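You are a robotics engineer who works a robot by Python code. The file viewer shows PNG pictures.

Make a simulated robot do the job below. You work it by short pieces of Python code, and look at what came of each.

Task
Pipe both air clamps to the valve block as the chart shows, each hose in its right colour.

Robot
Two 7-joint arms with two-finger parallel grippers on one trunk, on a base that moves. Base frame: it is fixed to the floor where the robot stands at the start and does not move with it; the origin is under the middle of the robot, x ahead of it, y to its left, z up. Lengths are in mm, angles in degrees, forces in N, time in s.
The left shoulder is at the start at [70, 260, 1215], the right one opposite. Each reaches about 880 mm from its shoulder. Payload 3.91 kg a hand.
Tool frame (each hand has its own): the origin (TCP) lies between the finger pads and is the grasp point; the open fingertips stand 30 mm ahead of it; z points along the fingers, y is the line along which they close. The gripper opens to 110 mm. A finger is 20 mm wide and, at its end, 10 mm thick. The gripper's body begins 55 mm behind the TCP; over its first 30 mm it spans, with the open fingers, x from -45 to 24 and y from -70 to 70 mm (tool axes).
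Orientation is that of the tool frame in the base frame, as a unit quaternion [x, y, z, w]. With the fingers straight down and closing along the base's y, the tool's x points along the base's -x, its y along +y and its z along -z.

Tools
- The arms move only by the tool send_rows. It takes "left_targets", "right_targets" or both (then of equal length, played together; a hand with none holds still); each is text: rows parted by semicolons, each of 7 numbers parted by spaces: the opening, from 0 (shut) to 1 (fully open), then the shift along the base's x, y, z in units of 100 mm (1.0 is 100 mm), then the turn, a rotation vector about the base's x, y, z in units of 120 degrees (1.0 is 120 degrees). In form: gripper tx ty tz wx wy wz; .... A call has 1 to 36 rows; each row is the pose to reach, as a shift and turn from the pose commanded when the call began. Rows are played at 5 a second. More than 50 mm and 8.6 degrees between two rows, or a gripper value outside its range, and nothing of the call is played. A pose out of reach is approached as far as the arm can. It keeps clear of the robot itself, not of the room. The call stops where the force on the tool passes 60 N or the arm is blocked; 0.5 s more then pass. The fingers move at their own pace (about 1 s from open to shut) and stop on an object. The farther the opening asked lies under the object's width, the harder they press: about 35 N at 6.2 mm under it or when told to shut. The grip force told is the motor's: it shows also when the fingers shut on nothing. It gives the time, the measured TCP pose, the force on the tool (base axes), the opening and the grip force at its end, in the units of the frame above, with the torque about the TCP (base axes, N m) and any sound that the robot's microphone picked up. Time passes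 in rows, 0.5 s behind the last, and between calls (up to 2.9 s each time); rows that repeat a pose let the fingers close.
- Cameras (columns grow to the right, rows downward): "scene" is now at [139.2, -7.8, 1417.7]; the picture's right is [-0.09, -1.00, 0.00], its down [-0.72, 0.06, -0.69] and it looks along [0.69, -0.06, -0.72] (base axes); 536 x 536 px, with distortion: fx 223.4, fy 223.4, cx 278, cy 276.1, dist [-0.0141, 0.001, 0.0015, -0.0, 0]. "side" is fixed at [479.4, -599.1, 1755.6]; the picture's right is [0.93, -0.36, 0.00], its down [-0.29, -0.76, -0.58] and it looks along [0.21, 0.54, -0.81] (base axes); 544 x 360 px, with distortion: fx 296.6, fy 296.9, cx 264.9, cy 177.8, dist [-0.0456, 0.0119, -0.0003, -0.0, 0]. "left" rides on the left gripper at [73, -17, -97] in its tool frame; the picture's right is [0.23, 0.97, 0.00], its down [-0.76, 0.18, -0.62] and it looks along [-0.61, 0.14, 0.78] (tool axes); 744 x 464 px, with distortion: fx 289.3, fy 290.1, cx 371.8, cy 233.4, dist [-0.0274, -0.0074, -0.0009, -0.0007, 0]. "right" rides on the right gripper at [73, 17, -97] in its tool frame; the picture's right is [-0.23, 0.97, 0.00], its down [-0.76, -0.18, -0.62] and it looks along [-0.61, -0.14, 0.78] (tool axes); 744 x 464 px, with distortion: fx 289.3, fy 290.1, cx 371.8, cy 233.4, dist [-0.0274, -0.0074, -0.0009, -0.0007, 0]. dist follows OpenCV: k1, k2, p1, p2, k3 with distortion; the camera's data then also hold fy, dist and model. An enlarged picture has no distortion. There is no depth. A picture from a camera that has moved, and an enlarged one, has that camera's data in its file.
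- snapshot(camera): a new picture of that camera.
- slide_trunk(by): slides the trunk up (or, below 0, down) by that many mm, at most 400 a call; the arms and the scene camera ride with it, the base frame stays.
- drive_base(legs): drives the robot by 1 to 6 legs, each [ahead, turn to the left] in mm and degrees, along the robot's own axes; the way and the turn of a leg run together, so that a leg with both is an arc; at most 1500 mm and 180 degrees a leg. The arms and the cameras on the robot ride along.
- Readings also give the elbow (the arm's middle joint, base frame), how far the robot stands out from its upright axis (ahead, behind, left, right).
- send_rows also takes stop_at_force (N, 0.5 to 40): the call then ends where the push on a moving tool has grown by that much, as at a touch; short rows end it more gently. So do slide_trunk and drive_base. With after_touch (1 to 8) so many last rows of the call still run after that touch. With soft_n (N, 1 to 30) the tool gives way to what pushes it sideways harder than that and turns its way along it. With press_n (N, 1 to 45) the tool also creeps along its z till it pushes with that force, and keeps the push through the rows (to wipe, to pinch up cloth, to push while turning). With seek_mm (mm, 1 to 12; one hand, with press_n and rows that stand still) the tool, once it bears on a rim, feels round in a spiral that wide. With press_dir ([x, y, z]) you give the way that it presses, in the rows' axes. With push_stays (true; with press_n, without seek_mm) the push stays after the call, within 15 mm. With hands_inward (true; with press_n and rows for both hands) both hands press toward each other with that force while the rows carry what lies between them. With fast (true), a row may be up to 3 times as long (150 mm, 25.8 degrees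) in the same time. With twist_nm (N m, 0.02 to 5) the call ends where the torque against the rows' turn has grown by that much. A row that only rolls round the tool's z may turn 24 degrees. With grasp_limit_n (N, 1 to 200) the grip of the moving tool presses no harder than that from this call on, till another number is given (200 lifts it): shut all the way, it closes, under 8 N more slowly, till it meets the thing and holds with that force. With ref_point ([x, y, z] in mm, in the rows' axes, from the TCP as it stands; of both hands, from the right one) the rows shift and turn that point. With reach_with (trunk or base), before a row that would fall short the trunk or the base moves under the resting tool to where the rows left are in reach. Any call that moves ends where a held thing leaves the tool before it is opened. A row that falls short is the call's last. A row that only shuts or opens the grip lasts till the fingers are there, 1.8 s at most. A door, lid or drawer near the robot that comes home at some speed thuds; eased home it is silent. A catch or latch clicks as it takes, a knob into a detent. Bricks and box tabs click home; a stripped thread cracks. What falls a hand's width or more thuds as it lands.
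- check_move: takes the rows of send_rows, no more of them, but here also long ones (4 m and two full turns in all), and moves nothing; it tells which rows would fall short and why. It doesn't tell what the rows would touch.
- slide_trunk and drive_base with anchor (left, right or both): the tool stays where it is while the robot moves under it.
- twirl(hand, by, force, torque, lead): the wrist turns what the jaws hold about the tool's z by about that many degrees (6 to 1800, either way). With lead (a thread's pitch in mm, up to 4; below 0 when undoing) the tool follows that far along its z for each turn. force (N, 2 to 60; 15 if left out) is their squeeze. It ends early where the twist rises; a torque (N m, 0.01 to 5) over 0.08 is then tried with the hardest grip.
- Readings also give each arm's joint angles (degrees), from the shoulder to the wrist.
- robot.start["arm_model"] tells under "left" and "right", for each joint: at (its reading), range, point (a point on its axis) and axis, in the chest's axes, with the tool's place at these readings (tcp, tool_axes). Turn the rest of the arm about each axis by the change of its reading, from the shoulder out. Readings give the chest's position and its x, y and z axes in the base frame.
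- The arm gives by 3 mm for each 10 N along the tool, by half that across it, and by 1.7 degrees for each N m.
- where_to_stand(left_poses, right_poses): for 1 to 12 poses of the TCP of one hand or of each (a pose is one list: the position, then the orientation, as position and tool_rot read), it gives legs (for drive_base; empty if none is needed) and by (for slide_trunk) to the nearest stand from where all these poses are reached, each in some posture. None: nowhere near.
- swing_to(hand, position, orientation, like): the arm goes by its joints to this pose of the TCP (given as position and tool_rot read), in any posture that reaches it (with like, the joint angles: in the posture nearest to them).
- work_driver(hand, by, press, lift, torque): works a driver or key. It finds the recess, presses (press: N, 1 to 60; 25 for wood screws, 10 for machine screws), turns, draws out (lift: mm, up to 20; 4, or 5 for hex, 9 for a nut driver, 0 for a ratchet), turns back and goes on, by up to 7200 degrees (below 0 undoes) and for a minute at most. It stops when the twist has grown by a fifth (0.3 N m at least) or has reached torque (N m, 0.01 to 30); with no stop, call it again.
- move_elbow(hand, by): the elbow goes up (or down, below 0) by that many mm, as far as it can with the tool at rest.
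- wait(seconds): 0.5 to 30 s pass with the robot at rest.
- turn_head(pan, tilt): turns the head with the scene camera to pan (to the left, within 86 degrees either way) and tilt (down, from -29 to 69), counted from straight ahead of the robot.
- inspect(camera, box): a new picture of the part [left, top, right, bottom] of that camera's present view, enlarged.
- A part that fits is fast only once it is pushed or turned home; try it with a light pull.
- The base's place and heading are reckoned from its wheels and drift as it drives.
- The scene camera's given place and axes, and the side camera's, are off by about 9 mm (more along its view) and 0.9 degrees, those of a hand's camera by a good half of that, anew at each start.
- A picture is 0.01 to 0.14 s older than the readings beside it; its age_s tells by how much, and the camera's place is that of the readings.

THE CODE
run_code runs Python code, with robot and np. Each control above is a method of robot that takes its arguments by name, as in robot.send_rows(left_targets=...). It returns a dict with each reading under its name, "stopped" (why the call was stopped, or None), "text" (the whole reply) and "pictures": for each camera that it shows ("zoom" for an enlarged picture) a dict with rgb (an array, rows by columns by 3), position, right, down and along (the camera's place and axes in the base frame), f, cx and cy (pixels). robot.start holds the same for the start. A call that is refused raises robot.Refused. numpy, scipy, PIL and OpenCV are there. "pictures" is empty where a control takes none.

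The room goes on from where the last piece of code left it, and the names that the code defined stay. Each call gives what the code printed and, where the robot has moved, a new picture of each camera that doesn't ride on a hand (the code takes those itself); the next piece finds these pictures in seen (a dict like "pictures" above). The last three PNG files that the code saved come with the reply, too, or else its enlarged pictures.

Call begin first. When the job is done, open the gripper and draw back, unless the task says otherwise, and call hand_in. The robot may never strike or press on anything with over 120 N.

Request:
begin()

```text
The code runs in /workdir/runs/start0.
clock: 0.0
left_position: [572.7, 301.9, 1142.7]
left_tool_rot: [0.0, 1.0, 0.0, 0.0]
left_force: [0.7, -0.3, -0.7]
left_wrist_torque: [0.03, -0.01, 0.0]
left_opening: 110.1
left_grip_force: 0.0
left_joint angles: [125.8, 29.0, -119.6, 83.4, -83.6, 31.7, 138.0]
left_elbow: [354.9, 419.4, 1405.4]
right_position: [375.1, -93.0, 1193.8]
right_tool_rot: [0.0, 1.0, 0.0, 0.0]
right_force: [1.0, 0.4, 0.9]
right_wrist_torque: [0.02, -0.01, 0.0]
right_opening: 110.0
right_grip_force: 0.1
right_joint angles: [127.7, 16.8, -84.6, 120.9, -83.6, 39.1, -161.9]
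right_elbow: [362.9, -343.1, 1446.1]
trunk travel left (down, up): [-725.0, 215.0]
robot x, y, heading: [2.8, -2.7, 0.1]
stands out: [626.0, 284.0, 503.0, 404.0]
chest position: [1.1, 0.5, 1214.5]
chest axes: [[1.0, 0.0, -0.0002], [0.0, 1.0, -0.0001], [0.0002, 0.0001, 1.0]]
head pan, tilt: [-5.1, 46.1]
at 0 s; pictures: scene, side
```

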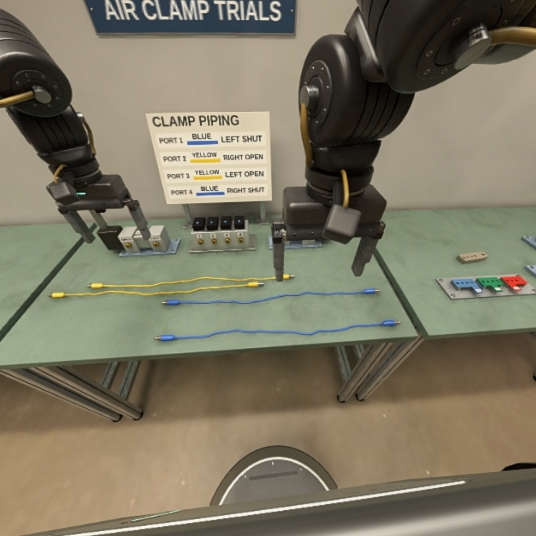

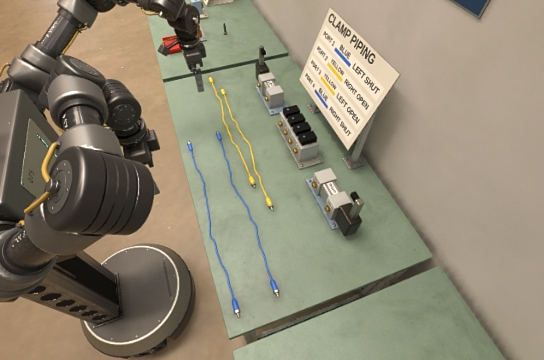

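```python
import numpy as np, json
from PIL import Image
print(robot.start.keys())
print(robot.start["arm_model"])
def save(p,name):
    Image.fromarray(p["rgb"]).save(name)
r=robot.inspect(camera="scene",box=[135,100,285,250]); save(r["pictures"]["zoom"],"a.png")
print(r["text"])
r=robot.inspect(camera="side",box=[240,40,390,250]); save(r["pictures"]["zoom"],"b.png")
r=robot.snapshot(camera="left"); save(r["pictures"]["left"],"c.png")
print(r["text"]); print({k:v for k,v in r["pictures"]["left"].items() if k!="rgb"})
```

```text
dict_keys(['stopped', 'text', 'clock', 'left_position', 'left_tool_rot', 'left_force', 'left_wrist_torque', 'left_opening', 'left_grip_force', 'left_joint angles', 'left_elbow', 'right_position', 'right_tool_rot', 'right_force', 'right_wrist_torque', 'right_opening', 'right_grip_force', 'right_joint angles', 'right_elbow', 'trunk travel left (down, up)', 'robot x, y, heading', 'stands out', 'chest position', 'chest axes', 'head pan, tilt', 'pictures', 'arm_model'])
{'left': {'at': [125.8, 29.02, -119.57, 83.44, -83.65, 31.71, 138.03], 'range': [[-66.0, 170.0], [-23.0, 147.0], [-147.0, 147.0], [2.0, 144.0], [-84.0, 84.0], [-115.0, 115.0], [-172.0, 172.0]], 'point': [[69.8, 187.7, 0.1], [69.8, 260.1, 0.1], [150.3, 315.1, 58.2], [357.7, 420.0, 188.9], [541.6, 275.2, 183.4], [571.9, 302.4, 117.5], [571.9, 302.4, 62.5]], 'axis': [[0.0, -1.0, -0.0001], [-0.585, -0.0001, 0.811], [-0.7092, -0.4851, -0.5116], [0.3147, 0.4316, -0.8454], [-0.6325, -0.5688, -0.5258], [-0.6686, 0.7436, -0.0001], [-0.0002, 0.0, 1.0]], 'slides': [False, False, False, False, False, False, False], 'tcp': [571.9, 302.4, -72.5], 'tool_axes': [[-1.0, 0.0001, -0.0002], [0.0001, 1.0, 0.0], [0.0002, 0.0, -1.0]]}, 'right': {'at': [127.7, 16.83, -84.59, 120.87, -83.65, 39.13, -161.92],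 'range': [[-66.0, 170.0], [-23.0, 147.0], [-147.0, 147.0], [2.0, 144.0], [-84.0, 84.0], [-115.0, 115.0], [-172.0, 172.0]], 'point': [[69.8, -187.9, 0.1], [69.8, -260.2, 0.1], [155.7, -293.1, 66.5], [361.6, -340.2, 229.4], [328.2, -108.5, 229.2], [374.7, -93.3, 169.1], [374.7, -93.2, 114.1]], 'axis': [[0.0, -1.0, -0.0001], [0.6116, 0.0001, -0.7911], [0.7573, -0.2895, 0.5854], [-0.6305, -0.0903, 0.7709], [0.7374, 0.2404, 0.6312], [-0.3106, 0.9505, 0.0008], [0.0, 0.0008, -1.0]], 'slides': [False, False, False, False, False, False, False], 'tcp': [374.8, -93.1, -20.9], 'tool_axes': [[-1.0, -0.0003, 0.0], [-0.0003, 1.0, 0.0008], [0.0, 0.0008, -1.0]]}}
3.50 times; it has an f, cx and cy of its own
taken
{'position': array([ 499.6,  284.7, 1239.4]), 'right': array([-2.269e-01,  9.739e-01,  5.000e-04]), 'down': array([0.7634, 0.1776, 0.621 ]), 'along': array([ 0.6047,  0.1413, -0.7839]), 'f': 289.3, 'cx': 371.8, 'cy': 233.4, 'fy': 290.1, 'dist': array([-0.0274, -0.0074, -0.0009, -0.0007,  0.    ]), 'model': 'radial', 'age_s': 0.03}
at 0 s; pictures: a.png, b.png, c.png
```

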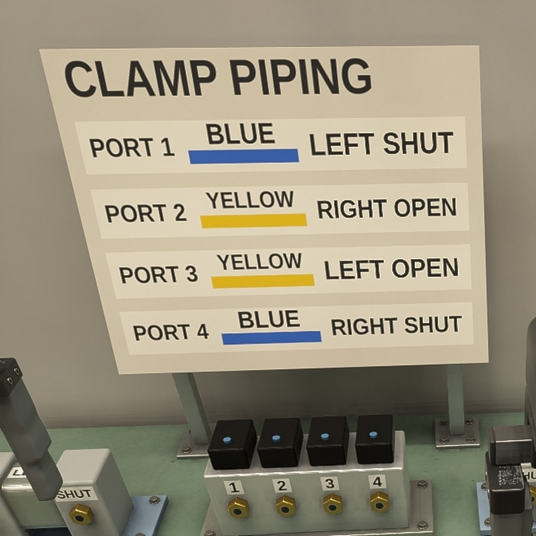

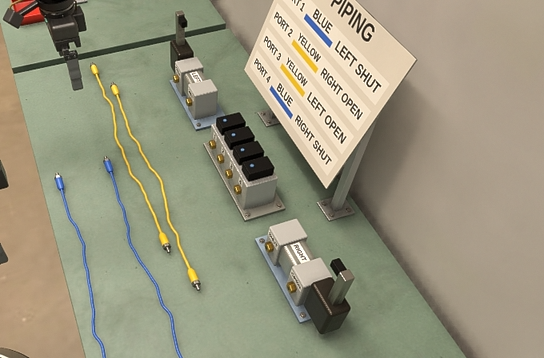

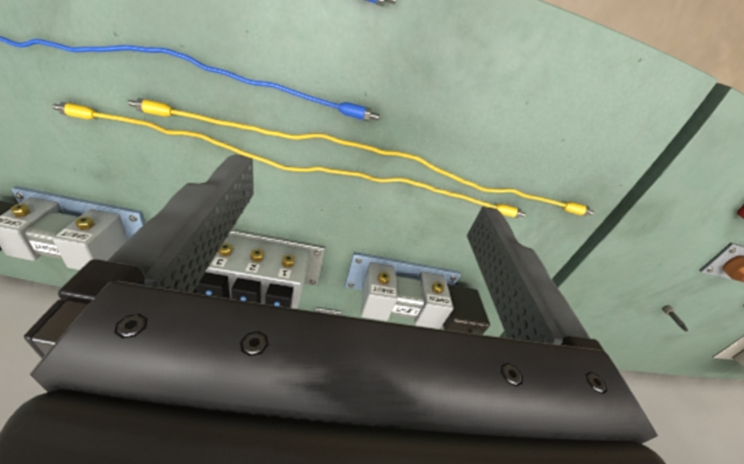

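```python
r=robot.snapshot(camera="right"); save(r["pictures"]["right"],"a.png"); R0=r["pictures"]["right"]
r=robot.inspect(camera="left",box=[330,220,510,350]); save(r["pictures"]["zoom"],"b.png")
r=robot.inspect(camera="scene",box=[90,200,270,300]); save(r["pictures"]["zoom"],"c.png")
print({k:v for k,v in r["pictures"]["zoom"].items() if k!="rgb"}, r["pictures"]["zoom"]["rgb"].shape)
```

```text
{'position': array([ 139.2,   -7.8, 1417.7]), 'right': array([-8.850e-02, -9.961e-01,  1.000e-04]), 'down': array([-0.7175,  0.0636, -0.6937]), 'along': array([ 0.691 , -0.0614, -0.7203]), 'f': 656.6, 'cx': 559.3, 'cy': 346.5, 'age_s': 0.022} (536, 536, 3)
at 0 s; pictures: a.png, b.png, c.png
```

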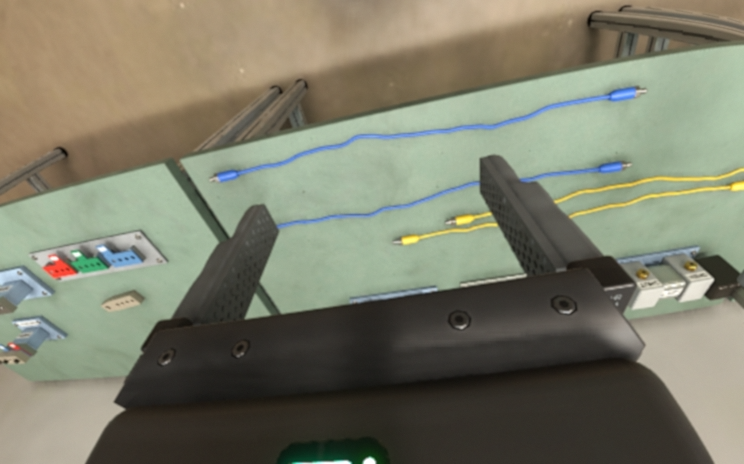

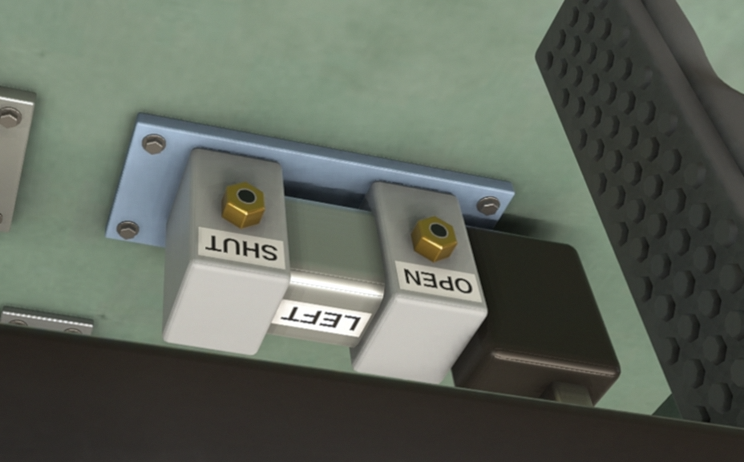

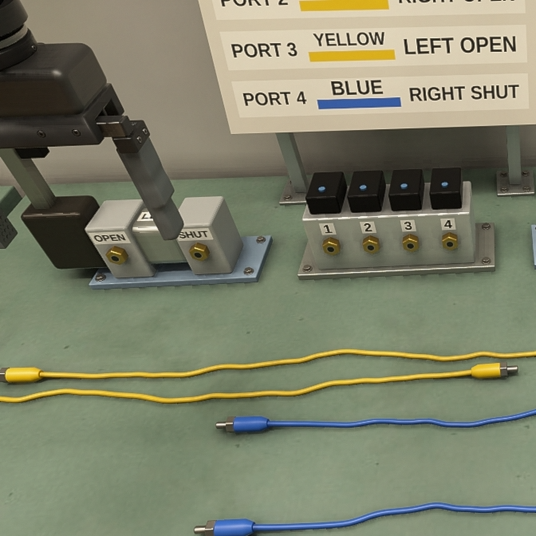

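```python
import cv2
from scipy.spatial.transform import Rotation as Rot, Slerp
np.set_printoptions(precision=2,suppress=True,linewidth=150)
def KD(p):
    K=np.array([[p["f"],0,p["cx"]],[0,p.get("fy",p["f"]),p["cy"]],[0,0,1.]])
    return K,np.array(p.get("dist",np.zeros(5)),float)
def camR(p):
    M=np.array([p["right"],p["down"],p["along"]],float).T
    U,S,Vt=np.linalg.svd(M); return U@Vt
def ray(p,uv):
    K,D=KD(p)
    xy=cv2.undistortPoints(np.array([[uv]],float),K,D)[0,0]
    d=camR(p)@np.array([xy[0],xy[1],1]); return np.array(p["position"],float),d/np.linalg.norm(d)
def proj(p,X):
    K,D=KD(p); X=np.atleast_2d(np.array(X,float))
    Xc=(X-np.array(p["position"]))@camR(p)
    return cv2.projectPoints(Xc,np.zeros(3),np.zeros(3),K,D)[0][:,0]
def tri(obs):
    A=np.zeros((3,3));b=np.zeros(3);rs=[ray(p,uv) for p,uv in obs]
    for o,d in rs:
        M=np.eye(3)-np.outer(d,d);A+=M;b+=M@o
    X=np.linalg.solve(A,b)
    return X,[round(float(np.linalg.norm(np.cross(X-o,d))),1) for o,d in rs]
def onz(p,uv,z):
    o,d=ray(p,uv); return o+d*(z-o[2])/d[2]
def onx(p,uv,x):
    o,d=ray(p,uv); return o+d*(x-o[0])/d[0]
S0=robot.start["pictures"]["scene"];D0=robot.start["pictures"]["side"]
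L0=robot.snapshot(camera="left")["pictures"]["left"]
print("blue near L",tri([(S0,(166,338)),(D0,(190.5,147)),(R0,(625,94))]))
print("blue near R",tri([(S0,(390,323)),(D0,(236,305)),(R0,(227,176))]))
print("blue far L",tri([(S0,(172,302)),(D0,(219,136)),(R0,(612,167)),(L0,(353,110))]))
print("blue far R",tri([(S0,(370,291)),(D0,(274,286))]))
print("yel near L",tri([(S0,(58,295)),(D0,(211.5,81)),(L0,(576,208))]))
print("yel near R",tri([(S0,(254,284)),(D0,(252,180)),(L0,(155,107)),(R0,(464,219))]))
print("yel far L",tri([(S0,(97,286)),(D0,(223.5,93)),(L0,(508,211))]))
print("yel far R",tri([(D0,(269,202)),(L0,(78,110)),(R0,(410,239))]))
print("port1",tri([(S0,(200.5,241.5)),(L0,(288,261))]))
print("Lshut",tri([(S0,(157,244.5)),(L0,(385,277))]))
print("Lopen",tri([(S0,(129,245.5)),(L0,(438,287))]))
print("Rshut",tri([(D0,(316,184)),(L0,(85,222))]))
print("Ropen",tri([(D0,(330,207)),(L0,(21,209))]))
```

```text
blue near L (array([485.14, 283.65, 824.79]), [5.2, 4.9, 3.4])
blue near R (array([ 474.09, -380.93,  829.42]), [1.6, 4.3, 2.8])
blue far L (array([609.8 , 288.67, 835.98]), [7.7, 2.3, 3.4, 4.1])
blue far R (array([ 599.52, -368.72,  830.48]), [4.7, 4.7])
yel near L (array([681.75, 694.28, 823.66]), [8.4, 8.8, 3.2])
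yel near R (array([665.19,  25.74, 834.72]), [4.2, 3.1, 2.3, 1.6])
yel far L (array([713.03, 578.63, 824.58]), [7.5, 8.8, 4.5])
yel far R (array([691.35, -87.14, 832.51]), [2.8, 2.5, 2.6])
port1 (array([849.97, 226.28, 896.5 ]), [1.0, 1.0])
Lshut (array([856.99, 393.  , 889.41]), [1.7, 1.7])
Lopen (array([849.1 , 488.5 , 899.25]), [3.4, 3.4])
Rshut (array([ 863.55, -104.67,  876.01]), [0.9, 0.9])
Ropen (array([ 863.26, -208.15,  876.39]), [3.1, 3.1])
at 0 s; pictures: none, as the robot has not moved
```

```python
print("chart BL",tri([(S0,(167,204)),(D0,(299,80))]))
print("chart BR",tri([(S0,(271,201)),(D0,(348,150))]))
print("chart TL",tri([(S0,(146,113)),(D0,(330,8))]))
print("chart TR",tri([(S0,(270,112)),(D0,(402,70))]))
print("sol4",tri([(S0,(239.5,221)),(D0,(302.5,135.5))]))
print("sol1",tri([(S0,(198.5,222.5)),(D0,(288,112))]))
ST=dict(robot.start)
CMD={h:(np.array(ST[h+"_position"],float),Rot.from_quat(ST[h+"_tool_rot"])) for h in("left","right")}
GR={"left":1.0,"right":1.0}
def upd(r):
    for k,v in r.items():
        if k!="pictures": ST[k]=v
    return r
def meas(h): return np.array(ST[h+"_position"],float),Rot.from_quat(ST[h+"_tool_rot"])
def Rt(yaw,tilt,flip=False):
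    a=np.array([np.cos(np.radians(yaw)),np.sin(np.radians(yaw)),0]);t=np.radians(tilt);ez=np.array([0,0,1.])
    z=np.sin(t)*a-np.cos(t)*ez; x=-np.cos(t)*a-np.sin(t)*ez
    if flip:x=-x
    return Rot.from_matrix(np.array([x,np.cross(z,x),z]).T)
def fmt(g,dp,dr): return "%.4f %.5f %.5f %.5f %.5f %.5f %.5f"%(g,*(np.array(dp)/100),*(np.degrees(dr)/120))
def path(p0,R0_,wps,step=30,astep=6):
    out=[]
    for p1,R1 in wps:
        p1=np.array(p1,float); rv=(R1*R0_.inv()).as_rotvec()
        n=max(1,int(np.ceil(max(np.linalg.norm(p1-p0)/step,np.degrees(np.linalg.norm(rv))/astep))))
        for i in range(1,n+1):
            out.append((p0+(p1-p0)*i/n,Rot.from_rotvec(rv*i/n)*R0_))
        p0,R0_=p1,R1
    return out
def rows(h,poses,g):
    p0,R0_=CMD[h]
    return "; ".join(fmt(g,p-p0,(R*R0_.inv()).as_rotvec()) for p,R in poses)
def chk(h,wps):
    r=robot.check_move(**{h+"_targets":rows(h,[(np.array(p,float),R) for p,R in wps],GR[h])}); print(r["text"]); return r
def brief(h):
    p,R=meas(h);pc,Rc=CMD[h]
    print(h,"t",ST["clock"],"p",p,"err",p-pc,np.degrees((R*Rc.inv()).as_rotvec()),"F",ST[h+"_force"],"T",ST[h+"_wrist_torque"],"open",ST[h+"_opening"],ST[h+"_grip_force"],"\n   q",ST[h+"_joint angles"],"elbow",ST[h+"_elbow"],"stop",ST["stopped"])
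def go(h,wps,g=None,step=30,astep=6,hold=0,verbose=False,**kw):
    if g is not None: GR[h]=g
    wps=[(CMD[h][0] if p is None else p, CMD[h][1] if R is None else R) for p,R in wps]
    ps=path(*CMD[h],wps,step,astep); ps+= [ps[-1]]*hold
    while ps:
        ch,ps=ps[:36],ps[36:]
        r=upd(robot.send_rows(**{h+"_targets":rows(h,ch,GR[h])},**kw))
        CMD[h]=ch[-1]
        if verbose or r["stopped"]: print(r["text"])
        if r["stopped"]:
            CMD[h]=meas(h); break
    brief(h); return r
print(ST["left_tool_rot"],Rt(0,0).as_quat())
chk("left",[((620,300,1080),Rt(0,30)),((740,200,950),Rt(0,30)),((800,130,900),Rt(0,30)),((800,490,900),Rt(0,30))])
chk("left",[((620,500,1000),Rt(45,30)),((700,570,860),Rt(90,30)),((680,680,860),Rt(90,30))])
chk("left",[((620,300,1000),Rt(-45,30)),((665,30,860),Rt(-90,30))])
chk("right",[((620,-100,1000),Rt(0,30)),((800,-205,900),Rt(0,30)),((800,130,900),Rt(0,30)),((665,30,860),Rt(-90,30)),((600,-360,860),Rt(-90,30)),((474,-370,860),Rt(-90,30))])
```

```text
chart BL (array([1000.97,  359.04,  972.03]), [6.1, 6.1])
chart BR (array([1000.68,  -58.79,  965.2 ]), [5.4, 5.4])
chart TL (array([1091.83,  353.9 , 1259.41]), [5.6, 5.6])
chart TR (array([1095.85,  -62.74, 1260.32]), [3.0, 3.0])
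sol4 (array([884.67,  70.37, 951.81]), [3.2, 3.2])
sol1 (array([892.38, 222.1 , 944.37]), [8.9, 8.9])
[0.0, 1.0, 0.0, 0.0] [-0.  1.  0.  0.]
left hand would fall short: row 4 (row 4: joint 3 at its end (1 is at the shoulder); short by 12.0 mm and 0.0 degrees; another posture of the arm reaches the last pose; with reach_with the robot looks for a place from which the rows are in reach)
left hand would fall short: row 3 (row 3: the arm is stretched; short by 106.0 mm and 0.0 degrees; the last pose is in reach with the trunk moved by -150.0 mm; with reach_with the robot looks for a place from which the rows are in reach)
every row is in reach
right hand would fall short: row 2, 3, 4, 5 (row 2: joint 3, 7 at its end (1 is at the shoulder); short by 223.0 mm and 1.0 degrees; another posture of the arm reaches the last pose; with reach_with the robot looks for a place from which the rows are in reach)
at 0 s; pictures: scene, side
```

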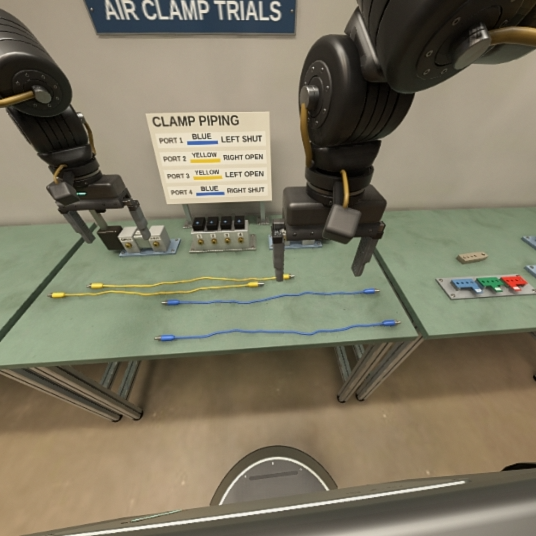

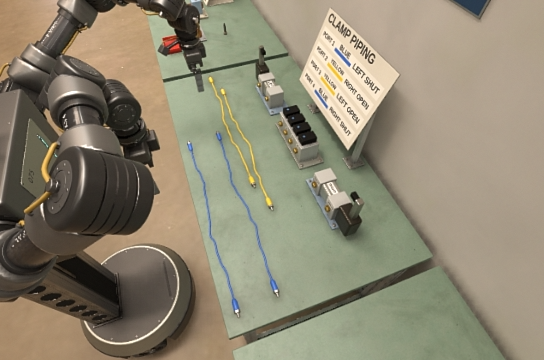

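```python
from scipy.optimize import least_squares
AM=robot.start["arm_model"]
def fk(h,q,chest=None):
    m=AM[h]; R=np.eye(3); t=np.zeros(3); pts=[]
    for i in range(7):
        a=np.array(m["axis"][i]);a=a/np.linalg.norm(a);p=np.array(m["point"][i])
        pts.append(R@p+t)
        Ri=cv2.Rodrigues(a*np.radians(q[i]-m["at"][i]))[0]
        t=R@(p-Ri@p)+t; R=R@Ri
    c=np.array(ST["chest position"] if chest is None else chest)
    return R@np.array(m["tcp"])+t+c, R@np.array(m["tool_axes"]).T, np.array(pts)+c
def ik(h,p,R,q0,chest=None,w=0.02):
    lo,hi=np.array(AM[h]["range"]).T; Rm=R.as_matrix(); mid=(lo+hi)/2;half=(hi-lo)/2
    def f(q):
        pp,RR,_=fk(h,q,chest)
        return np.r_[pp-p,300*cv2.Rodrigues(RR@Rm.T)[0][:,0],w*100*((q-mid)/half)**4]
    s=least_squares(f,np.clip(q0,lo+.1,hi-.1),bounds=(lo,hi),max_nfev=60)
    q=s.x; return q,np.linalg.norm(s.fun[:6]),np.min(np.minimum(q-lo,hi-q))
def iks(h,p,R,chest=None,n=10):
    lo,hi=np.array(AM[h]["range"]).T; rng=np.random.default_rng(0); out=[]
    for i in range(n):
        q,e,m=ik(h,np.array(p,float),R,lo+(hi-lo)*rng.uniform(.15,.85,7),chest)
        if e<2 and not any(np.abs(q-o[0]).max()<15 for o in out): out.append((q,e,m))
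    return sorted(out,key=lambda o:-o[2])
import time
t0=time.time()
for h,p,R,nm in [("left",(800,490,905),Rt(0,30),"Lopen"),("left",(800,220,905),Rt(0,30),"p1"),("left",(680,680,850),Rt(90,30),"ynL"),("left",(485,275,850),Rt(90,30),"bnL"),("left",(665,35,850),Rt(-90,30),"ynR"),
  ("right",(800,-205,905),Rt(0,30),"Ropen"),("right",(800,130,905),Rt(0,30),"p3"),("right",(665,35,850),Rt(-90,30),"ynR"),("right",(474,-370,850),Rt(-90,30),"bnR")]:
    for cz in (1215,1115):
        o=iks(h,p,R,(0,0,cz),n=8)
        print(h,nm,cz)
        for q,e,m in o[:3]: print("    ",q.round(),round(m),fk(h,q,(0,0,cz))[2][3].round())
print(time.time()-t0)
```

```text
left Lopen 1215
     [ 71.  18.  19.  13.  -0. -57. -26.] 11 [ 418.  384. 1127.]
left Lopen 1115
     [ 72.  14.  20.  31.  15. -75. -38.] 29 [ 426.  361. 1033.]
     [ 72.  21.  11.  28. -24. -72.   0.] 26 [ 415.  398. 1037.]
     [  95.   22. -142.   18.  -35.   40.  120.] 5 [ 428.  384. 1122.]
left p1 1215
     [ 69.  10. -39.  33. -51. -50.  71.] 31 [ 431.  304. 1106.]
     [ 63.   7. -21.  40. -41. -63.  52.] 30 [ 418.  295. 1068.]
     [ 58.   3. -11.  46. -24. -71.  31.] 26 [ 406.  275. 1039.]
left p1 1115
     [ 66.   3.  -6.  48. -43. -81.  45.] 26 [427. 279. 988.]
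     [ 79.  10. -37.  33. -65. -54.  81.] 19 [ 443.  306. 1067.]
     [ 66.  -9.  -1.  47.  44. -80. -38.] 14 [423. 202. 988.]
left ynL 1215
left ynL 1115
left bnL 1215
     [  99.    9. -138.  101.  -73.    0.  -92.] 9 [ 446.  298. 1251.]
left bnL 1115
     [ 114.    9. -138.  110.  -72.   10.  -91.] 9 [ 424.  300. 1246.]
left ynR 1215
     [  81.    4. -103.   41.  -53.   27.   45.] 27 [ 443.  254. 1148.]
     [ 59.  -8.  15.  27. -68. -76. -24.] 15 [ 407.  212. 1047.]
left ynR 1115
     [  92.    8. -105.   54.  -55.   29.   55.] 29 [ 449.  283. 1120.]
     [  62.  -23.   48.   47.  -67. -114.  -32.] 0 [395. 134. 967.]
right Ropen 1215
     [ 69.   8. -38.  33. -49. -52.  70.] 31 [ 431. -294. 1103.]
     [ 63.   6. -23.  39. -40. -63.  54.] 29 [ 420. -288. 1071.]
     [ 57.  -8.   1.  45.  24. -71. -20.] 15 [ 401. -206. 1037.]
right Ropen 1115
     [ 69.   4. -12.  44. -51. -77.  57.] 27 [ 433. -282. 1008.]
     [ 77.   8. -30.  35. -63. -60.  76.] 21 [ 443. -295. 1054.]
     [ 62.  -5.  -6.  54.  19. -86. -11.] 18 [ 416. -222.  964.]
right p3 1215
right p3 1115
right ynR 1215
right ynR 1115
right bnR 1215
     [  99.   23. -139.  105.  -74.   -8. -100.] 8 [ 425. -391. 1249.]
right bnR 1115
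     [ 115.   23. -141.  114.  -74.    2.  -99.] 6 [ 403. -391. 1242.]
24.37260127067566
at 0 s; pictures: none, as the robot has not moved
```

```python
def snap(h,box=None,name=None):
    r=robot.snapshot(camera=h) if box is None else robot.inspect(camera=h,box=[int(round(b)) for b in box])
    p=r["pictures"][h if box is None else "zoom"]
    p=dict(p); p["cam"]=h
    if h in("left","right"): p["tool"]=meas(h)
    if name: save(p,name)
    return p
go("left",[((650,250,1060),Rt(0,20)),((720,180,970),Rt(0,30))])
L1=snap("left",name="a.png")
uv=proj(L1,[850,155,890])[0];print(uv)
L1z=snap("left",[uv[0]-130,uv[1]-80,uv[0]+130,uv[1]+80],"b.png")
```

```text
left t 2.6 p [718.2 181.6 971.3] err [-1.8  1.6  1.3] [-0.03 -0.02  0.11] F [-0.8, 0.2, -0.5] T [-0.03, -0.06, 0.01] open 110.1 0.1 
   q [102.1, 16.8, -118.4, 75.0, -53.5, -8.4, 149.9] elbow [436.0, 344.0, 1275.5] stop None
[326.12 195.48]
at 3 s; pictures: scene, side, a.png, b.png
```

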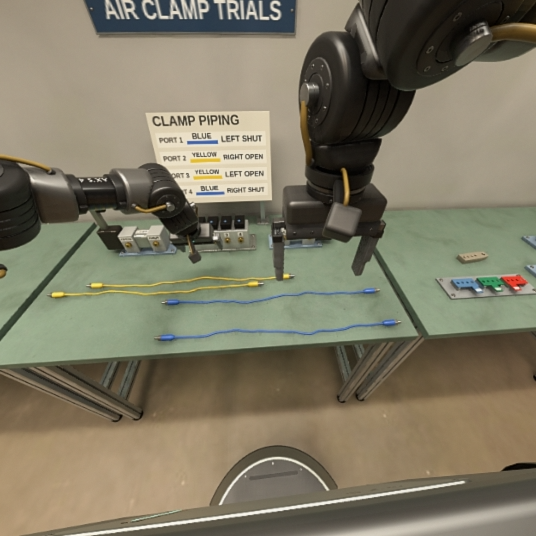

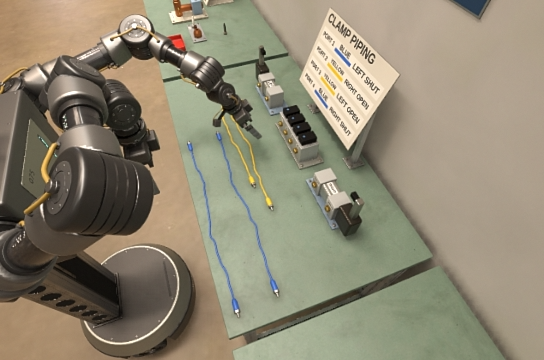

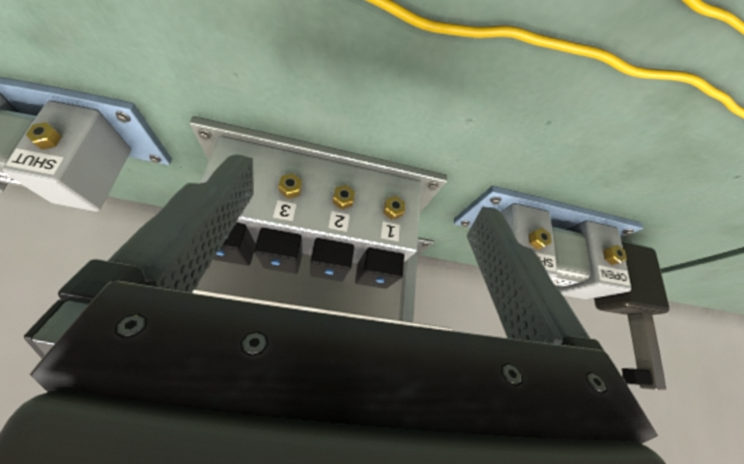

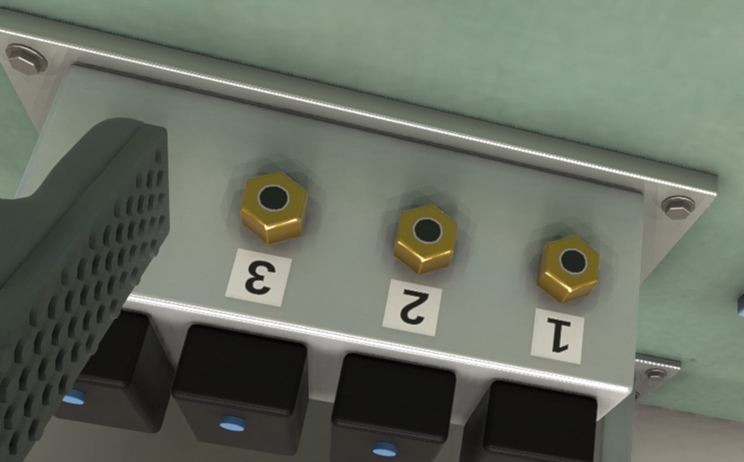

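```python
print("edge",onz(S0,(200,353),820),onz(S0,(400,340),820),onz(S0,(20,366),820))
def fkj(h,q,c):
    m=AMn[h]; R=np.eye(3); t=np.zeros(3); P=np.zeros((7,3));A=np.zeros((7,3))
    for i in range(7):
        a=m["axis"][i];p=m["point"][i]
        P[i]=R@p+t;A[i]=R@a
        Ri=cv2.Rodrigues(a*np.radians(q[i]-m["at"][i]))[0]
        t=R@(p-Ri@p)+t; R=R@Ri
    e=R@m["tcp"]+t
    J=np.vstack([np.cross(A,e-P).T,300*A.T])*np.pi/180
    return e+c,R@m["T"],J,P+c
AMn={h:dict(axis=np.array(AM[h]["axis"])/np.linalg.norm(AM[h]["axis"],axis=1)[:,None],point=np.array(AM[h]["point"]),at=np.array(AM[h]["at"]),tcp=np.array(AM[h]["tcp"]),T=np.array(AM[h]["tool_axes"]).T,rng=np.array(AM[h]["range"])) for h in AM}
def ik(h,p,R,q0,c=None,it=60):
    c=np.array(ST["chest position"] if c is None else c,float)
    lo,hi=AMn[h]["rng"].T; Rm=R.as_matrix(); q=np.clip(np.array(q0,float),lo+1,hi-1)
    for k in range(it):
        e,RR,J,P=fkj(h,q,c)
        err=np.r_[p-e,300*cv2.Rodrigues(Rm@RR.T)[0][:,0]]
        Ji=J.T@np.linalg.inv(J@J.T+0.02*np.eye(6))
        g=np.exp(-(q-lo)/15)-np.exp(-(hi-q)/15)
        dq=Ji@err+(np.eye(7)-Ji@J)@g*(25 if k<it-6 else 0)
        dq*=min(1,20/max(np.abs(dq).max(),1e-9)); q=np.clip(q+dq,lo,hi)
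    return q,np.linalg.norm(err),np.min(np.minimum(q-lo,hi-q))
def iks(h,p,R,c=None,n=10):
    lo,hi=AMn[h]["rng"].T; rng=np.random.default_rng(0); out=[]
    for i in range(n):
        q,e,m=ik(h,np.array(p,float),R,lo+(hi-lo)*rng.uniform(.15,.85,7),c)
        if e<2 and not any(np.abs(q-o[0]).max()<15 for o in out): out.append((q,e,m))
    return sorted(out,key=lambda o:-o[2])
QN={"left":[50,15,0,70,0,-80,0],"right":[50,15,0,70,0,-80,0]}
def tcp_for(X,R): return np.array(X,float)-22*R.as_matrix()[:,2]
jobs=[("left",(713,579,829),90),("left",(682,694,829),90),("left",(610,289,829),90),("left",(485,284,829),90),("left",(665,26,829),-90),("right",(665,26,829),-90),("right",(691,-87,829),-90),("right",(600,-369,829),-90),("right",(474,-381,829),-90),
("left",(825,488,885),0),("left",(825,226,885),0),("left",(825,86,885),0),("right",(825,-205,885),0),("right",(825,133,885),0),("right",(825,226,885),0)]
t0=time.time()
for tilt in (0,15,30):
  for c in [(130,0,1215),(130,0,1300),(180,0,1300),(180,0,1380),(180,100,1300)]:
    s=""
    for h,X,yaw in jobs:
        R=Rt(yaw,tilt);q,e,m=ik(h,tcp_for(X,R),R,QN[h],c)
        s+=" %4s"%("%d"%m if e<2 else "x")
    print(tilt,c,s)
print(time.time()-t0)
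```

```text
edge [434.89 184.76 820.  ] [ 423.21 -391.18  820.  ] [438.69 669.22 820.  ]
0 (130, 0, 1215)     8   20    x    x    x    x    x    x    x   16    4    9    5    x    x
0 (130, 0, 1300)    23    x    0    x    9    6    8    0    x    x   17   11   18    x    x
0 (180, 0, 1300)    14   25    x    x    4    6    4    x    x   16    7   11    7    x    x
0 (180, 0, 1380)    31    x   11   12   12    8   15   12   11   27   21   13   20    x    x
0 (180, 100, 1300)     8   12    x    x    4    2    2    0    x    9   10    4    7    2    x
15 (130, 0, 1215)    10   20    x    x    x    x    x    x    x   17   10   12   10    x    x
15 (130, 0, 1300)    25   35    x    x    6    5    5    1    x   30   21   14   20    x    x
15 (180, 0, 1300)    18   28    x    x    7    2    0    x    0   21   16   15   16    x    x
15 (180, 0, 1380)    34   35   10    9    6    6   14   13   15   36   23   18   22    x    x
15 (180, 100, 1300)    11   16    x    x    1    x    x    4    5   17   17    8   16    7    x
30 (130, 0, 1215)    12   23    x    x    x    x    x    x    x   25   21   18   21    x    x
30 (130, 0, 1300)    27   38    x    x    x    x    3    x    x   35   26   22   25    x    x
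30 (180, 0, 1300)    21   32    x    x    2    x    x    x    x   29   24   23   24    3    x
30 (180, 0, 1380)    36   44    5    0    0    x   10    9    9   36   32   27   31    x    x
30 (180, 100, 1300)    11   20    x    x    x    x    x    5    6   23   24   17   22   15    4
8.847715139389038
at 3 s; pictures: none, as the robot has not moved
```

```python
def sync():
    for h in("left","right"): CMD[h]=meas(h)
go("left",[((650,330,1000),Rt(0,20))])
r=upd(robot.slide_trunk(by=175)); sync(); print(r["text"])
for h,p in(("left",(600,380,1130)),("right",(600,-380,1130))):
    q,e,m=ik(h,np.array(p,float),Rt(0,25),QN[h]);print(h,q,e,m)
    try:
        r=upd(robot.swing_to(hand=h,position=list(p),orientation=list(Rt(0,25).as_quat()),like=[float(x) for x in q])); sync(); brief(h)
    except robot.Refused as ex: print("refused",ex)
```

```text
left t 4.4 p [ 648.3  332.3 1001.1] err [-1.7  2.3  1.1] [ 0.02 -0.04 -0.11] F [-0.4, 1.2, 0.0] T [-0.02, 0.0, 0.03] open 110.1 0.0 
   q [110.3, 37.0, -120.8, 88.2, -59.3, 1.3, 141.4] elbow [372.8, 466.2, 1312.7] stop None
clock: 7.2
left_position: [649.9, 331.3, 1173.2]
left_tool_rot: [0.0, 0.985, 0.0, 0.173]
left_force: [-0.3, -0.4, -0.2]
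left_wrist_torque: [-0.02, -0.02, -0.01]
left_opening: 110.1
left_grip_force: 0.0
left_joint angles: [110.4, 36.9, -121.3, 88.1, -59.0, 1.4, 141.5]
left_elbow: [377.5, 465.7, 1486.5]
right_position: [375.1, -92.1, 1366.9]
right_tool_rot: [0.0, 1.0, 0.0, 0.0]
right_force: [-0.6, 0.7, 0.3]
right_wrist_torque: [0.0, -0.01, 0.0]
right_opening: 110.0
right_grip_force: 0.0
right_joint angles: [127.7, 16.8, -84.6, 120.9, -83.6, 39.1, -161.9]
right_elbow: [362.3, -341.0, 1620.6]
trunk travel left (down, up): [-900.0, 40.0]
robot x, y, heading: [2.8, -2.7, 0.1]
stands out: [671.0, 284.0, 549.0, 404.0]
chest position: [1.5, 1.0, 1389.5]
chest axes: [[1.0, 0.0, -0.0006], [0.0, 1.0, -0.0001], [0.0006, 0.0001, 1.0]]
head pan, tilt: [-5.1, 46.1]
left [  33.15    7.21   10.33  104.61   13.48 -114.57  -23.6 ] 4.721768995590352e-13 0.42748898659627343
refused it found no way there; nothing moved
right [  33.18    7.26   10.59  104.53   13.45 -114.53  -23.84] 2.5421149729252077e-13 0.4658896000031376
refused it found no way there; nothing moved
at 7 s; pictures: scene, side
```

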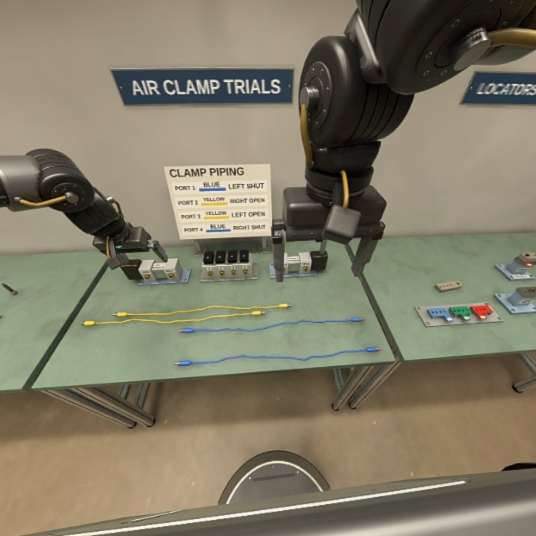

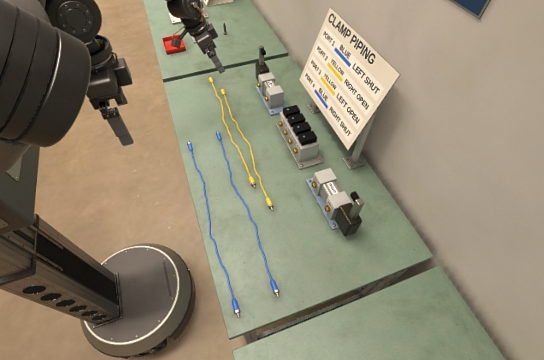

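```python
QT={}
for h,p in(("left",(640,380,1080)),("right",(640,-380,1080))):
    q,e,m=ik(h,np.array(p,float),Rt(0,35),QN[h]);print(h,q,e,m);QT[h]=q
    q0=np.array(ST[h+"_joint angles"])
    for s in np.linspace(0,1,9):
        qq=q0+(q-q0)*s; e,R,J,P=fkj(h,qq,np.array(ST["chest position"]))
        print("  ",qq.round(),e.round(),R[:,2],P[3].round())
```

```text
left [ 30.62  -1.13  20.15  98.33   6.8  -93.87 -26.97] 2.5421149729252077e-13 21.132849254939714
   [ 110.   37. -121.   88.  -59.    1.  142.] [ 650.  334. 1174.] [ 0.34 -0.   -0.94] [ 375.  467. 1486.]
   [ 100.   32. -104.   89.  -51.  -11.  120.] [ 692.  187. 1199.] [ 0.54 -0.26 -0.8 ] [ 403.  437. 1443.]
   [ 90.  27. -86.  91. -43. -22.  99.] [ 708.   71. 1256.] [ 0.67 -0.47 -0.57] [ 421.  408. 1395.]
   [ 80.  23. -68.  92. -34. -34.  78.] [ 717.   14. 1330.] [ 0.78 -0.55 -0.31] [ 429.  380. 1341.]
   [ 71.  18. -51.  93. -26. -46.  57.] [ 734.   28. 1389.] [ 0.88 -0.46 -0.12] [ 424.  354. 1286.]
   [ 61.  13. -33.  94. -18. -58.  36.] [ 755.  103. 1400.] [ 0.96 -0.25 -0.1 ] [ 408.  331. 1229.]
   [ 51.   8. -15.  96. -10. -70.  15.] [ 761.  209. 1342.] [ 0.96 -0.03 -0.27] [ 380.  308. 1174.]
   [ 41.   4.   2.  97.  -1. -82.  -6.] [ 728.  310. 1225.] [ 0.82  0.07 -0.56] [ 340.  286. 1123.]
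   [ 31.  -1.  20.  98.   7. -94. -27.] [ 640.  380. 1080.] [ 0.57  0.   -0.82] [ 289.  264. 1079.]
right [ 30.7   -1.13  20.54  98.25   6.53 -93.85 -27.08] 2.5421149729252077e-13 21.147341969014093
   [ 128.   17.  -85.  121.  -84.   39. -162.] [ 376.  -92. 1368.] [ 0.  0. -1.] [ 363. -339. 1619.]
   [ 116.   15.  -71.  118.  -72.   22. -145.] [ 381.   26. 1384.] [ 0.02  0.45 -0.89] [ 404. -326. 1560.]
   [ 103.   12.  -58.  115.  -61.    6. -128.] [ 386.  112. 1457.] [ 0.01  0.84 -0.55] [ 432. -314. 1493.]
   [  91.   10.  -45.  112.  -50.  -11. -111.] [ 428.  130. 1557.] [ 0.11  0.99 -0.07] [ 447. -304. 1420.]
   [ 79.   8. -32. 110. -39. -27. -94.] [ 520.   70. 1628.] [0.39 0.86 0.33] [ 447. -294. 1345.]
   [ 67.   6. -19. 107. -27. -44. -78.] [ 637.  -52. 1611.] [0.75 0.53 0.4 ] [ 430. -286. 1270.]
   [ 55.   3.  -6. 104. -16. -61. -61.] [ 725. -194. 1488.] [0.98 0.16 0.11] [ 398. -278. 1198.]
   [ 43.   1.   7. 101.  -5. -77. -44.] [ 731. -313. 1289.] [ 0.92 -0.05 -0.4 ] [ 351. -271. 1133.]
   [ 31.  -1.  21.  98.   7. -94. -27.] [ 640. -380. 1080.] [ 0.57 -0.   -0.82] [ 290. -263. 1079.]
at 7 s; pictures: none, as the robot has not moved
```

```python
def swingq(h,q):
    e,R,J,P=fkj(h,np.array(q,float),np.array(ST["chest position"]))
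    r=upd(robot.swing_to(hand=h,position=[float(x) for x in e],orientation=[float(x) for x in Rot.from_matrix(R).as_quat()],like=[float(x) for x in q])); sync(); brief(h); return r
for h in("left","right"):
    q0=np.array(ST[h+"_joint angles"]);ok=True
    for s in (0.3,0.62,1):
        try:
            r=swingq(h,q0+(QT[h]-q0)*s)
            if r["stopped"]: ok=False;break
        except robot.Refused as ex: print("refused",ex);ok=False;break
    if not ok: break
```

```text
left t 9.0 p [ 712.4   40.2 1284.3] err [0. 0. 0.] [0. 0. 0.] F [-0.5, 0.5, 0.1] T [0.02, 0.01, -0.04] open 110.1 0.1 
   q [86.4, 25.5, -78.8, 90.8, -39.1, -26.8, 90.6] elbow [424.3, 395.1, 1372.2] stop None
left t 10.2 p [ 752.6  100.9 1399.9] err [0. 0. 0.] [0. 0. 0.] F [-0.2, -0.4, -0.7] T [-0.02, 0.0, 0.01] open 110.1 0.1 
   q [92.7, 28.9, -85.7, 94.6, -17.1, -49.9, 87.3] elbow [415.4, 412.1, 1410.5] stop None
left t 13.8 p [ 638.8  378.8 1083.4] err [0. 0. 0.] [0. 0. 0.] F [0.5, 0.5, -0.5] T [0.0, -0.03, 0.01] open 110.1 0.1 
   q [30.7, -1.0, 20.1, 98.6, 6.2, -94.4, -26.3] elbow [289.7, 263.0, 1078.4] stop None
right t 15.4 p [ 396.8  127.2 1498. ] err [0. 0. 0.] [0. 0. 0.] F [-1.1, -0.6, 0.2] T [-0.01, -0.01, 0.01] open 110.0 0.1 
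   q [112.0, 17.9, -73.9, 114.8, -34.7, 3.2, -116.9] elbow [407.6, -349.4, 1536.9] stop None
refused it found no way there; nothing moved
at 15 s; pictures: scene, side
```

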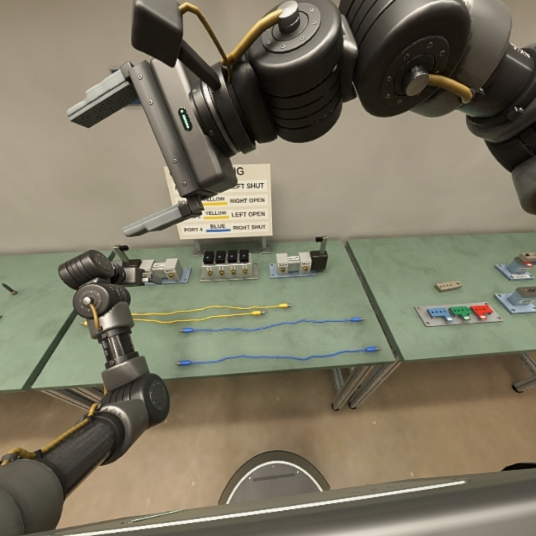

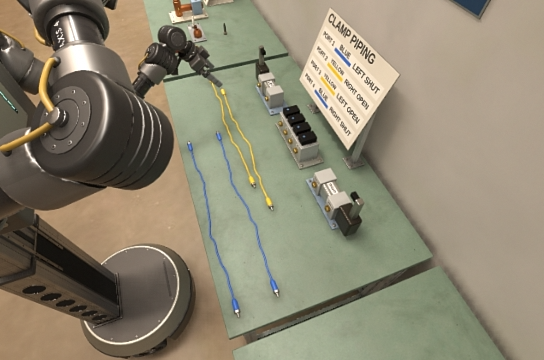

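```python
h="right";c=np.array(ST["chest position"])
def devi(q0,q1):
    E=np.array([fkj(h,q0+(q1-q0)*s,c)[0] for s in np.linspace(0,1,13)])
    d=E[-1]-E[0];u=d/np.linalg.norm(d);t=np.clip((E-E[0])@u,0,np.linalg.norm(d))
    return np.linalg.norm(E-E[0]-np.outer(t,u),axis=1).max().round(),E[:,0].max().round(),E[:,2].min().round(),E[-1].round()
q0=np.array(ST[h+"_joint angles"]);print(devi(q0,QT[h]))
for qm in ([75,20,-30,100,-15,-30,-70],[70,25,-20,100,0,-40,-60],[80,20,-40,105,-10,-20,-80]):
    qm=np.array(qm,float);print(qm,devi(q0,qm),devi(qm,QT[h]))
for qm in ([70,25,-20,100,0,-40,-60],QT[h]):
    try: swingq(h,qm)
    except robot.Refused as ex: print("refused",ex);break
```

```text
(np.float64(322.0), np.float64(739.0), np.float64(1080.0), array([ 639., -380., 1080.]))
[ 75.  20. -30. 100. -15. -30. -70.] (np.float64(90.0), np.float64(661.0), np.float64(1498.0), array([ 661., -111., 1658.])) (np.float64(125.0), np.float64(752.0), np.float64(1080.0), array([ 639., -380., 1080.]))
[ 70.  25. -20. 100.   0. -40. -60.] (np.float64(140.0), np.float64(684.0), np.float64(1498.0), array([ 684., -292., 1672.])) (np.float64(91.0), np.float64(743.0), np.float64(1080.0), array([ 639., -380., 1080.]))
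[ 80.  20. -40. 105. -10. -20. -80.] (np.float64(62.0), np.float64(579.0), np.float64(1498.0), array([ 579.,  -29., 1678.])) (np.float64(168.0), np.float64(745.0), np.float64(1080.0), array([ 639., -380., 1080.]))
right t 18.3 p [ 685.1 -293.3 1671. ] err [0. 0. 0.] [0. 0. 0.] F [-0.2, 0.2, 0.3] T [-0.01, -0.03, 0.01] open 110.0 0.1 
   q [133.9, 41.8, -133.4, 98.6, 35.7, -51.6, 1.2] elbow [301.5, -498.8, 1579.8] stop None
right t 22.9 p [ 639.1 -381.2 1079.4] err [0. 0. 0.] [0. 0. 0.] F [0.3, -0.3, -0.1] T [0.02, -0.01, 0.03] open 110.0 0.0 
   q [30.6, -0.7, 19.1, 98.0, 10.7, -93.7, -29.8] elbow [290.6, -267.0, 1080.8] stop None
at 23 s; pictures: scene, side
```

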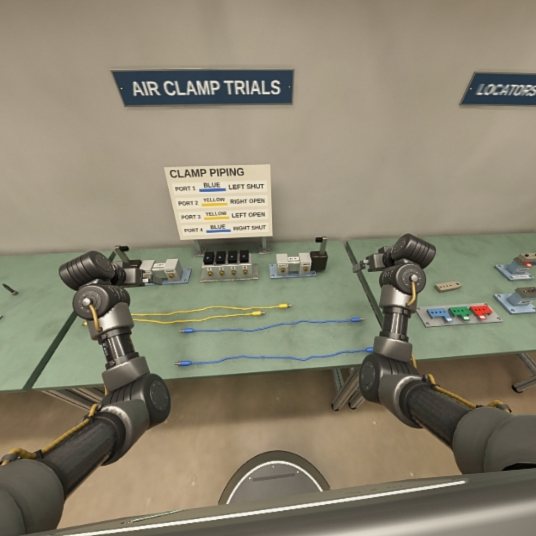

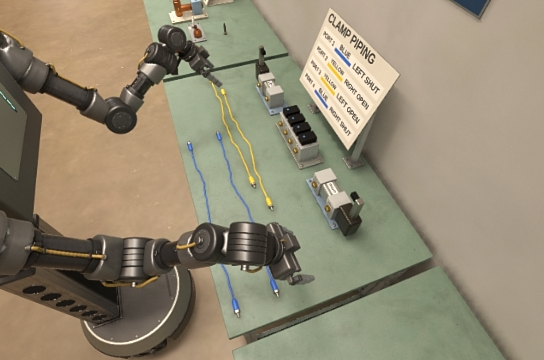

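```python
go("left",[((570,380,1050),Rt(0,30))])
go("right",[((570,-380,1050),Rt(0,30))])
r=upd(robot.drive_base(legs=[[170,0]])); sync(); print(r["text"])
```

```text
left t 24.0 p [ 569.9  379.5 1049. ] err [-0.1 -0.5 -1. ] [-0.25 -0.38  0.05] F [-0.4, 0.2, -0.8] T [-0.04, -0.04, 0.02] open 110.1 0.1 
   q [22.3, -3.0, 23.3, 108.2, 3.7, -99.7, -27.0] elbow [239.5, 253.3, 1051.5] stop None
right t 25.0 p [ 569.3 -380.8 1051.5] err [-0.7 -0.8  1.5] [ 0.17 -0.27 -0.19] F [0.2, -0.2, -0.3] T [0.02, 0.0, 0.01] open 110.0 0.1 
   q [22.4, -2.1, 22.1, 108.4, 5.8, -100.5, -27.8] elbow [240.1, -258.3, 1050.9] stop None
clock: 26.9
left_position: [743.8, 379.7, 1048.1]
left_tool_rot: [-0.001, 0.966, -0.002, 0.26]
left_force: [0.2, 0.3, -0.8]
left_wrist_torque: [0.01, 0.02, 0.01]
left_opening: 110.1
left_grip_force: 0.1
left_joint angles: [22.4, -2.9, 23.1, 108.3, 3.7, -100.1, -26.8]
left_elbow: [414.2, 254.1, 1050.6]
right_position: [743.9, -381.7, 1048.7]
right_tool_rot: [0.001, 0.966, 0.001, 0.259]
right_force: [-0.7, -0.5, 0.7]
right_wrist_torque: [0.0, 0.01, 0.01]
right_opening: 110.0
right_grip_force: 0.0
right_joint angles: [22.3, -2.1, 22.0, 108.3, 5.8, -100.5, -27.6]
right_elbow: [414.1, -257.3, 1050.5]
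trunk travel left (down, up): [-900.0, 40.0]
robot x, y, heading: [173.3, 1.0, 0.0]
stands out: [595.0, 284.0, 450.0, 451.0]
chest position: [174.3, 0.2, 1388.8]
chest axes: [[1.0, 0.0, -0.0022], [0.0, 1.0, 0.0], [0.0022, 0.0, 1.0]]
head pan, tilt: [-5.1, 46.1]
at 27 s; pictures: scene, side
```

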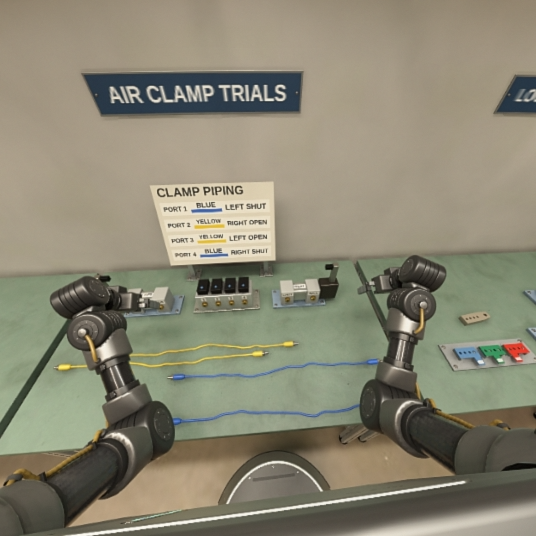

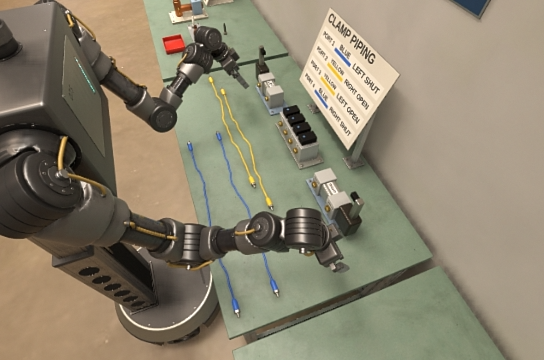

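```python
PORT={"Lo":np.array([851,488,887.]),"Ls":np.array([853,391,887.]),"1":np.array([852,224,888.]),"2":np.array([852,176,888.]),"3":np.array([852,128,888.]),"4":np.array([852,80,888.]),"Rs":np.array([856,-105,884.]),"Ro":np.array([856,-203,884.])}
CAL={"left":np.zeros(6),"right":np.zeros(6)}
def cor(p,cal=None):
    if p["cam"] not in CAL: return p
    cal=CAL[p["cam"]] if cal is None else cal
    R=camR(p); q=dict(p); q["position"]=np.array(p["position"])+R@cal[:3]
    R2=R@cv2.Rodrigues(np.radians(cal[3:]))[0]; q["right"],q["down"],q["along"]=R2.T; return q
def zoomat(h,full,X,w=124,name=None):
    H,W=full["rgb"].shape[:2]; uv=proj(cor(full),X)[0]; hh=w*H/W
    l=np.clip(uv[0]-w/2,0,W-w);t=np.clip(uv[1]-hh/2,0,H-hh)
    return snap(h,[l,t,l+w,t+hh],name)
def findhole(z,X,maxd=9):
    zc=cor(z); uv=proj(zc,X)[0]; dist=(np.array(X)-zc["position"])@zc["along"]; s=z["f"]/dist
    im=z["rgb"].astype(int); r_,g_,b_=im[...,0],im[...,1],im[...,2]
    dark=((r_<70)&(np.abs(r_-b_)<22)&(g_<85)).astype(np.uint8)
    brass=((r_-b_>40)&(r_>=g_)).astype(np.uint8)
    best=None
    for c in cv2.findContours(dark,cv2.RETR_LIST,cv2.CHAIN_APPROX_NONE)[0]:
        if len(c)<20: continue
        (cx,cy),(a,b),an=cv2.fitEllipse(c); A=cv2.contourArea(c)
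        if not(5<max(a,b)/s<14) or min(a,b)/max(a,b)<.3 or abs(A/(np.pi*a*b/4)-1)>.06: continue
        m=np.zeros(dark.shape,np.uint8); cv2.ellipse(m,((cx,cy),(a*1.7,b*1.7),an),1,2)
        if brass[m>0].mean()<.6: continue
        d=np.hypot(cx-uv[0],cy-uv[1])/s
        if d<maxd and(best is None or d<best[0]): best=(d,(cx,cy),max(a,b)/s)
    return best
OBS=[]
def viewports(h,names=None,maxd=15):
    full=snap(h); got=[]
    for n in names or PORT:
        X=PORT[n]; fc=cor(full)
        if (X-fc["position"])@fc["along"]<60 or np.linalg.norm(X-fc["position"])>430: continue
        uv=proj(fc,X)[0]
        if not(15<uv[0]<730 and 15<uv[1]<330): continue
        z=zoomat(h,full,X); b=findhole(z,X,maxd)
        if b:
            zz={k:v for k,v in z.items() if k!="rgb"}; OBS.append((n,zz,b[1])); got.append((n,round(b[0],1),round(b[2],1)))
    print(got); return full
for p,R in [((760,430,960),Rt(0,25)),((760,300,960),Rt(0,25)),((770,150,950),Rt(0,25))]:
    go("left",[(p,R)],hold=3); f=viewports("left")
save(f,"a.png")
```

```text
left t 28.4 p [756.8 428.5 961.3] err [-3.2 -1.5  1.3] [-0.09 -0.29 -0.14] F [0.1, -0.4, 1.0] T [-0.01, -0.02, 0.0] open 110.1 0.0 
   q [24.1, -0.9, 30.6, 90.1, 2.2, -88.6, -32.9] elbow [420.7, 270.3, 1053.9] stop None
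[('Lo', np.float64(5.4), np.float64(8.4)), ('Ls', np.float64(3.8), np.float64(8.7)), ('1', np.float64(8.7), np.float64(10.5)), ('2', np.float64(6.5), np.float64(11.3))]
left t 30.1 p [758.4 297.8 959.7] err [-1.6 -2.2 -0.3] [-0.11 -0.29 -0.02] F [0.5, 0.1, 0.3] T [0.01, 0.01, 0.01] open 110.1 0.1 
   q [17.4, -1.1, 5.6, 96.4, 9.7, -88.5, -15.3] elbow [385.3, 255.0, 1037.9] stop None
[('Lo', np.float64(3.1), np.float64(8.9)), ('Ls', np.float64(2.3), np.float64(8.6)), ('1', np.float64(1.5), np.float64(9.1)), ('2', np.float64(2.6), np.float64(9.6)), ('3', np.float64(5.4), np.float64(10.4)), ('4', np.float64(8.8), np.float64(11.2))]
left t 32.0 p [767.5 149.6 951.8] err [-2.5 -0.4  1.8] [-0.11 -0.29 -0.02] F [0.3, 0.2, 0.7] T [0.01, 0.0, 0.01] open 110.1 0.0 
   q [21.1, 0.4, -23.8, 90.3, 18.9, -86.0, 4.8] elbow [406.4, 248.2, 1047.2] stop None
[('Lo', np.float64(5.8), np.float64(9.7)), ('Ls', np.float64(5.2), np.float64(9.4)), ('1', np.float64(4.1), np.float64(8.6)), ('2', np.float64(6.4), np.float64(8.6)), ('3', np.float64(9.2), np.float64(8.9)), ('Rs', np.float64(5.2), np.float64(12.2))]
at 32 s; pictures: scene, side, a.png
```

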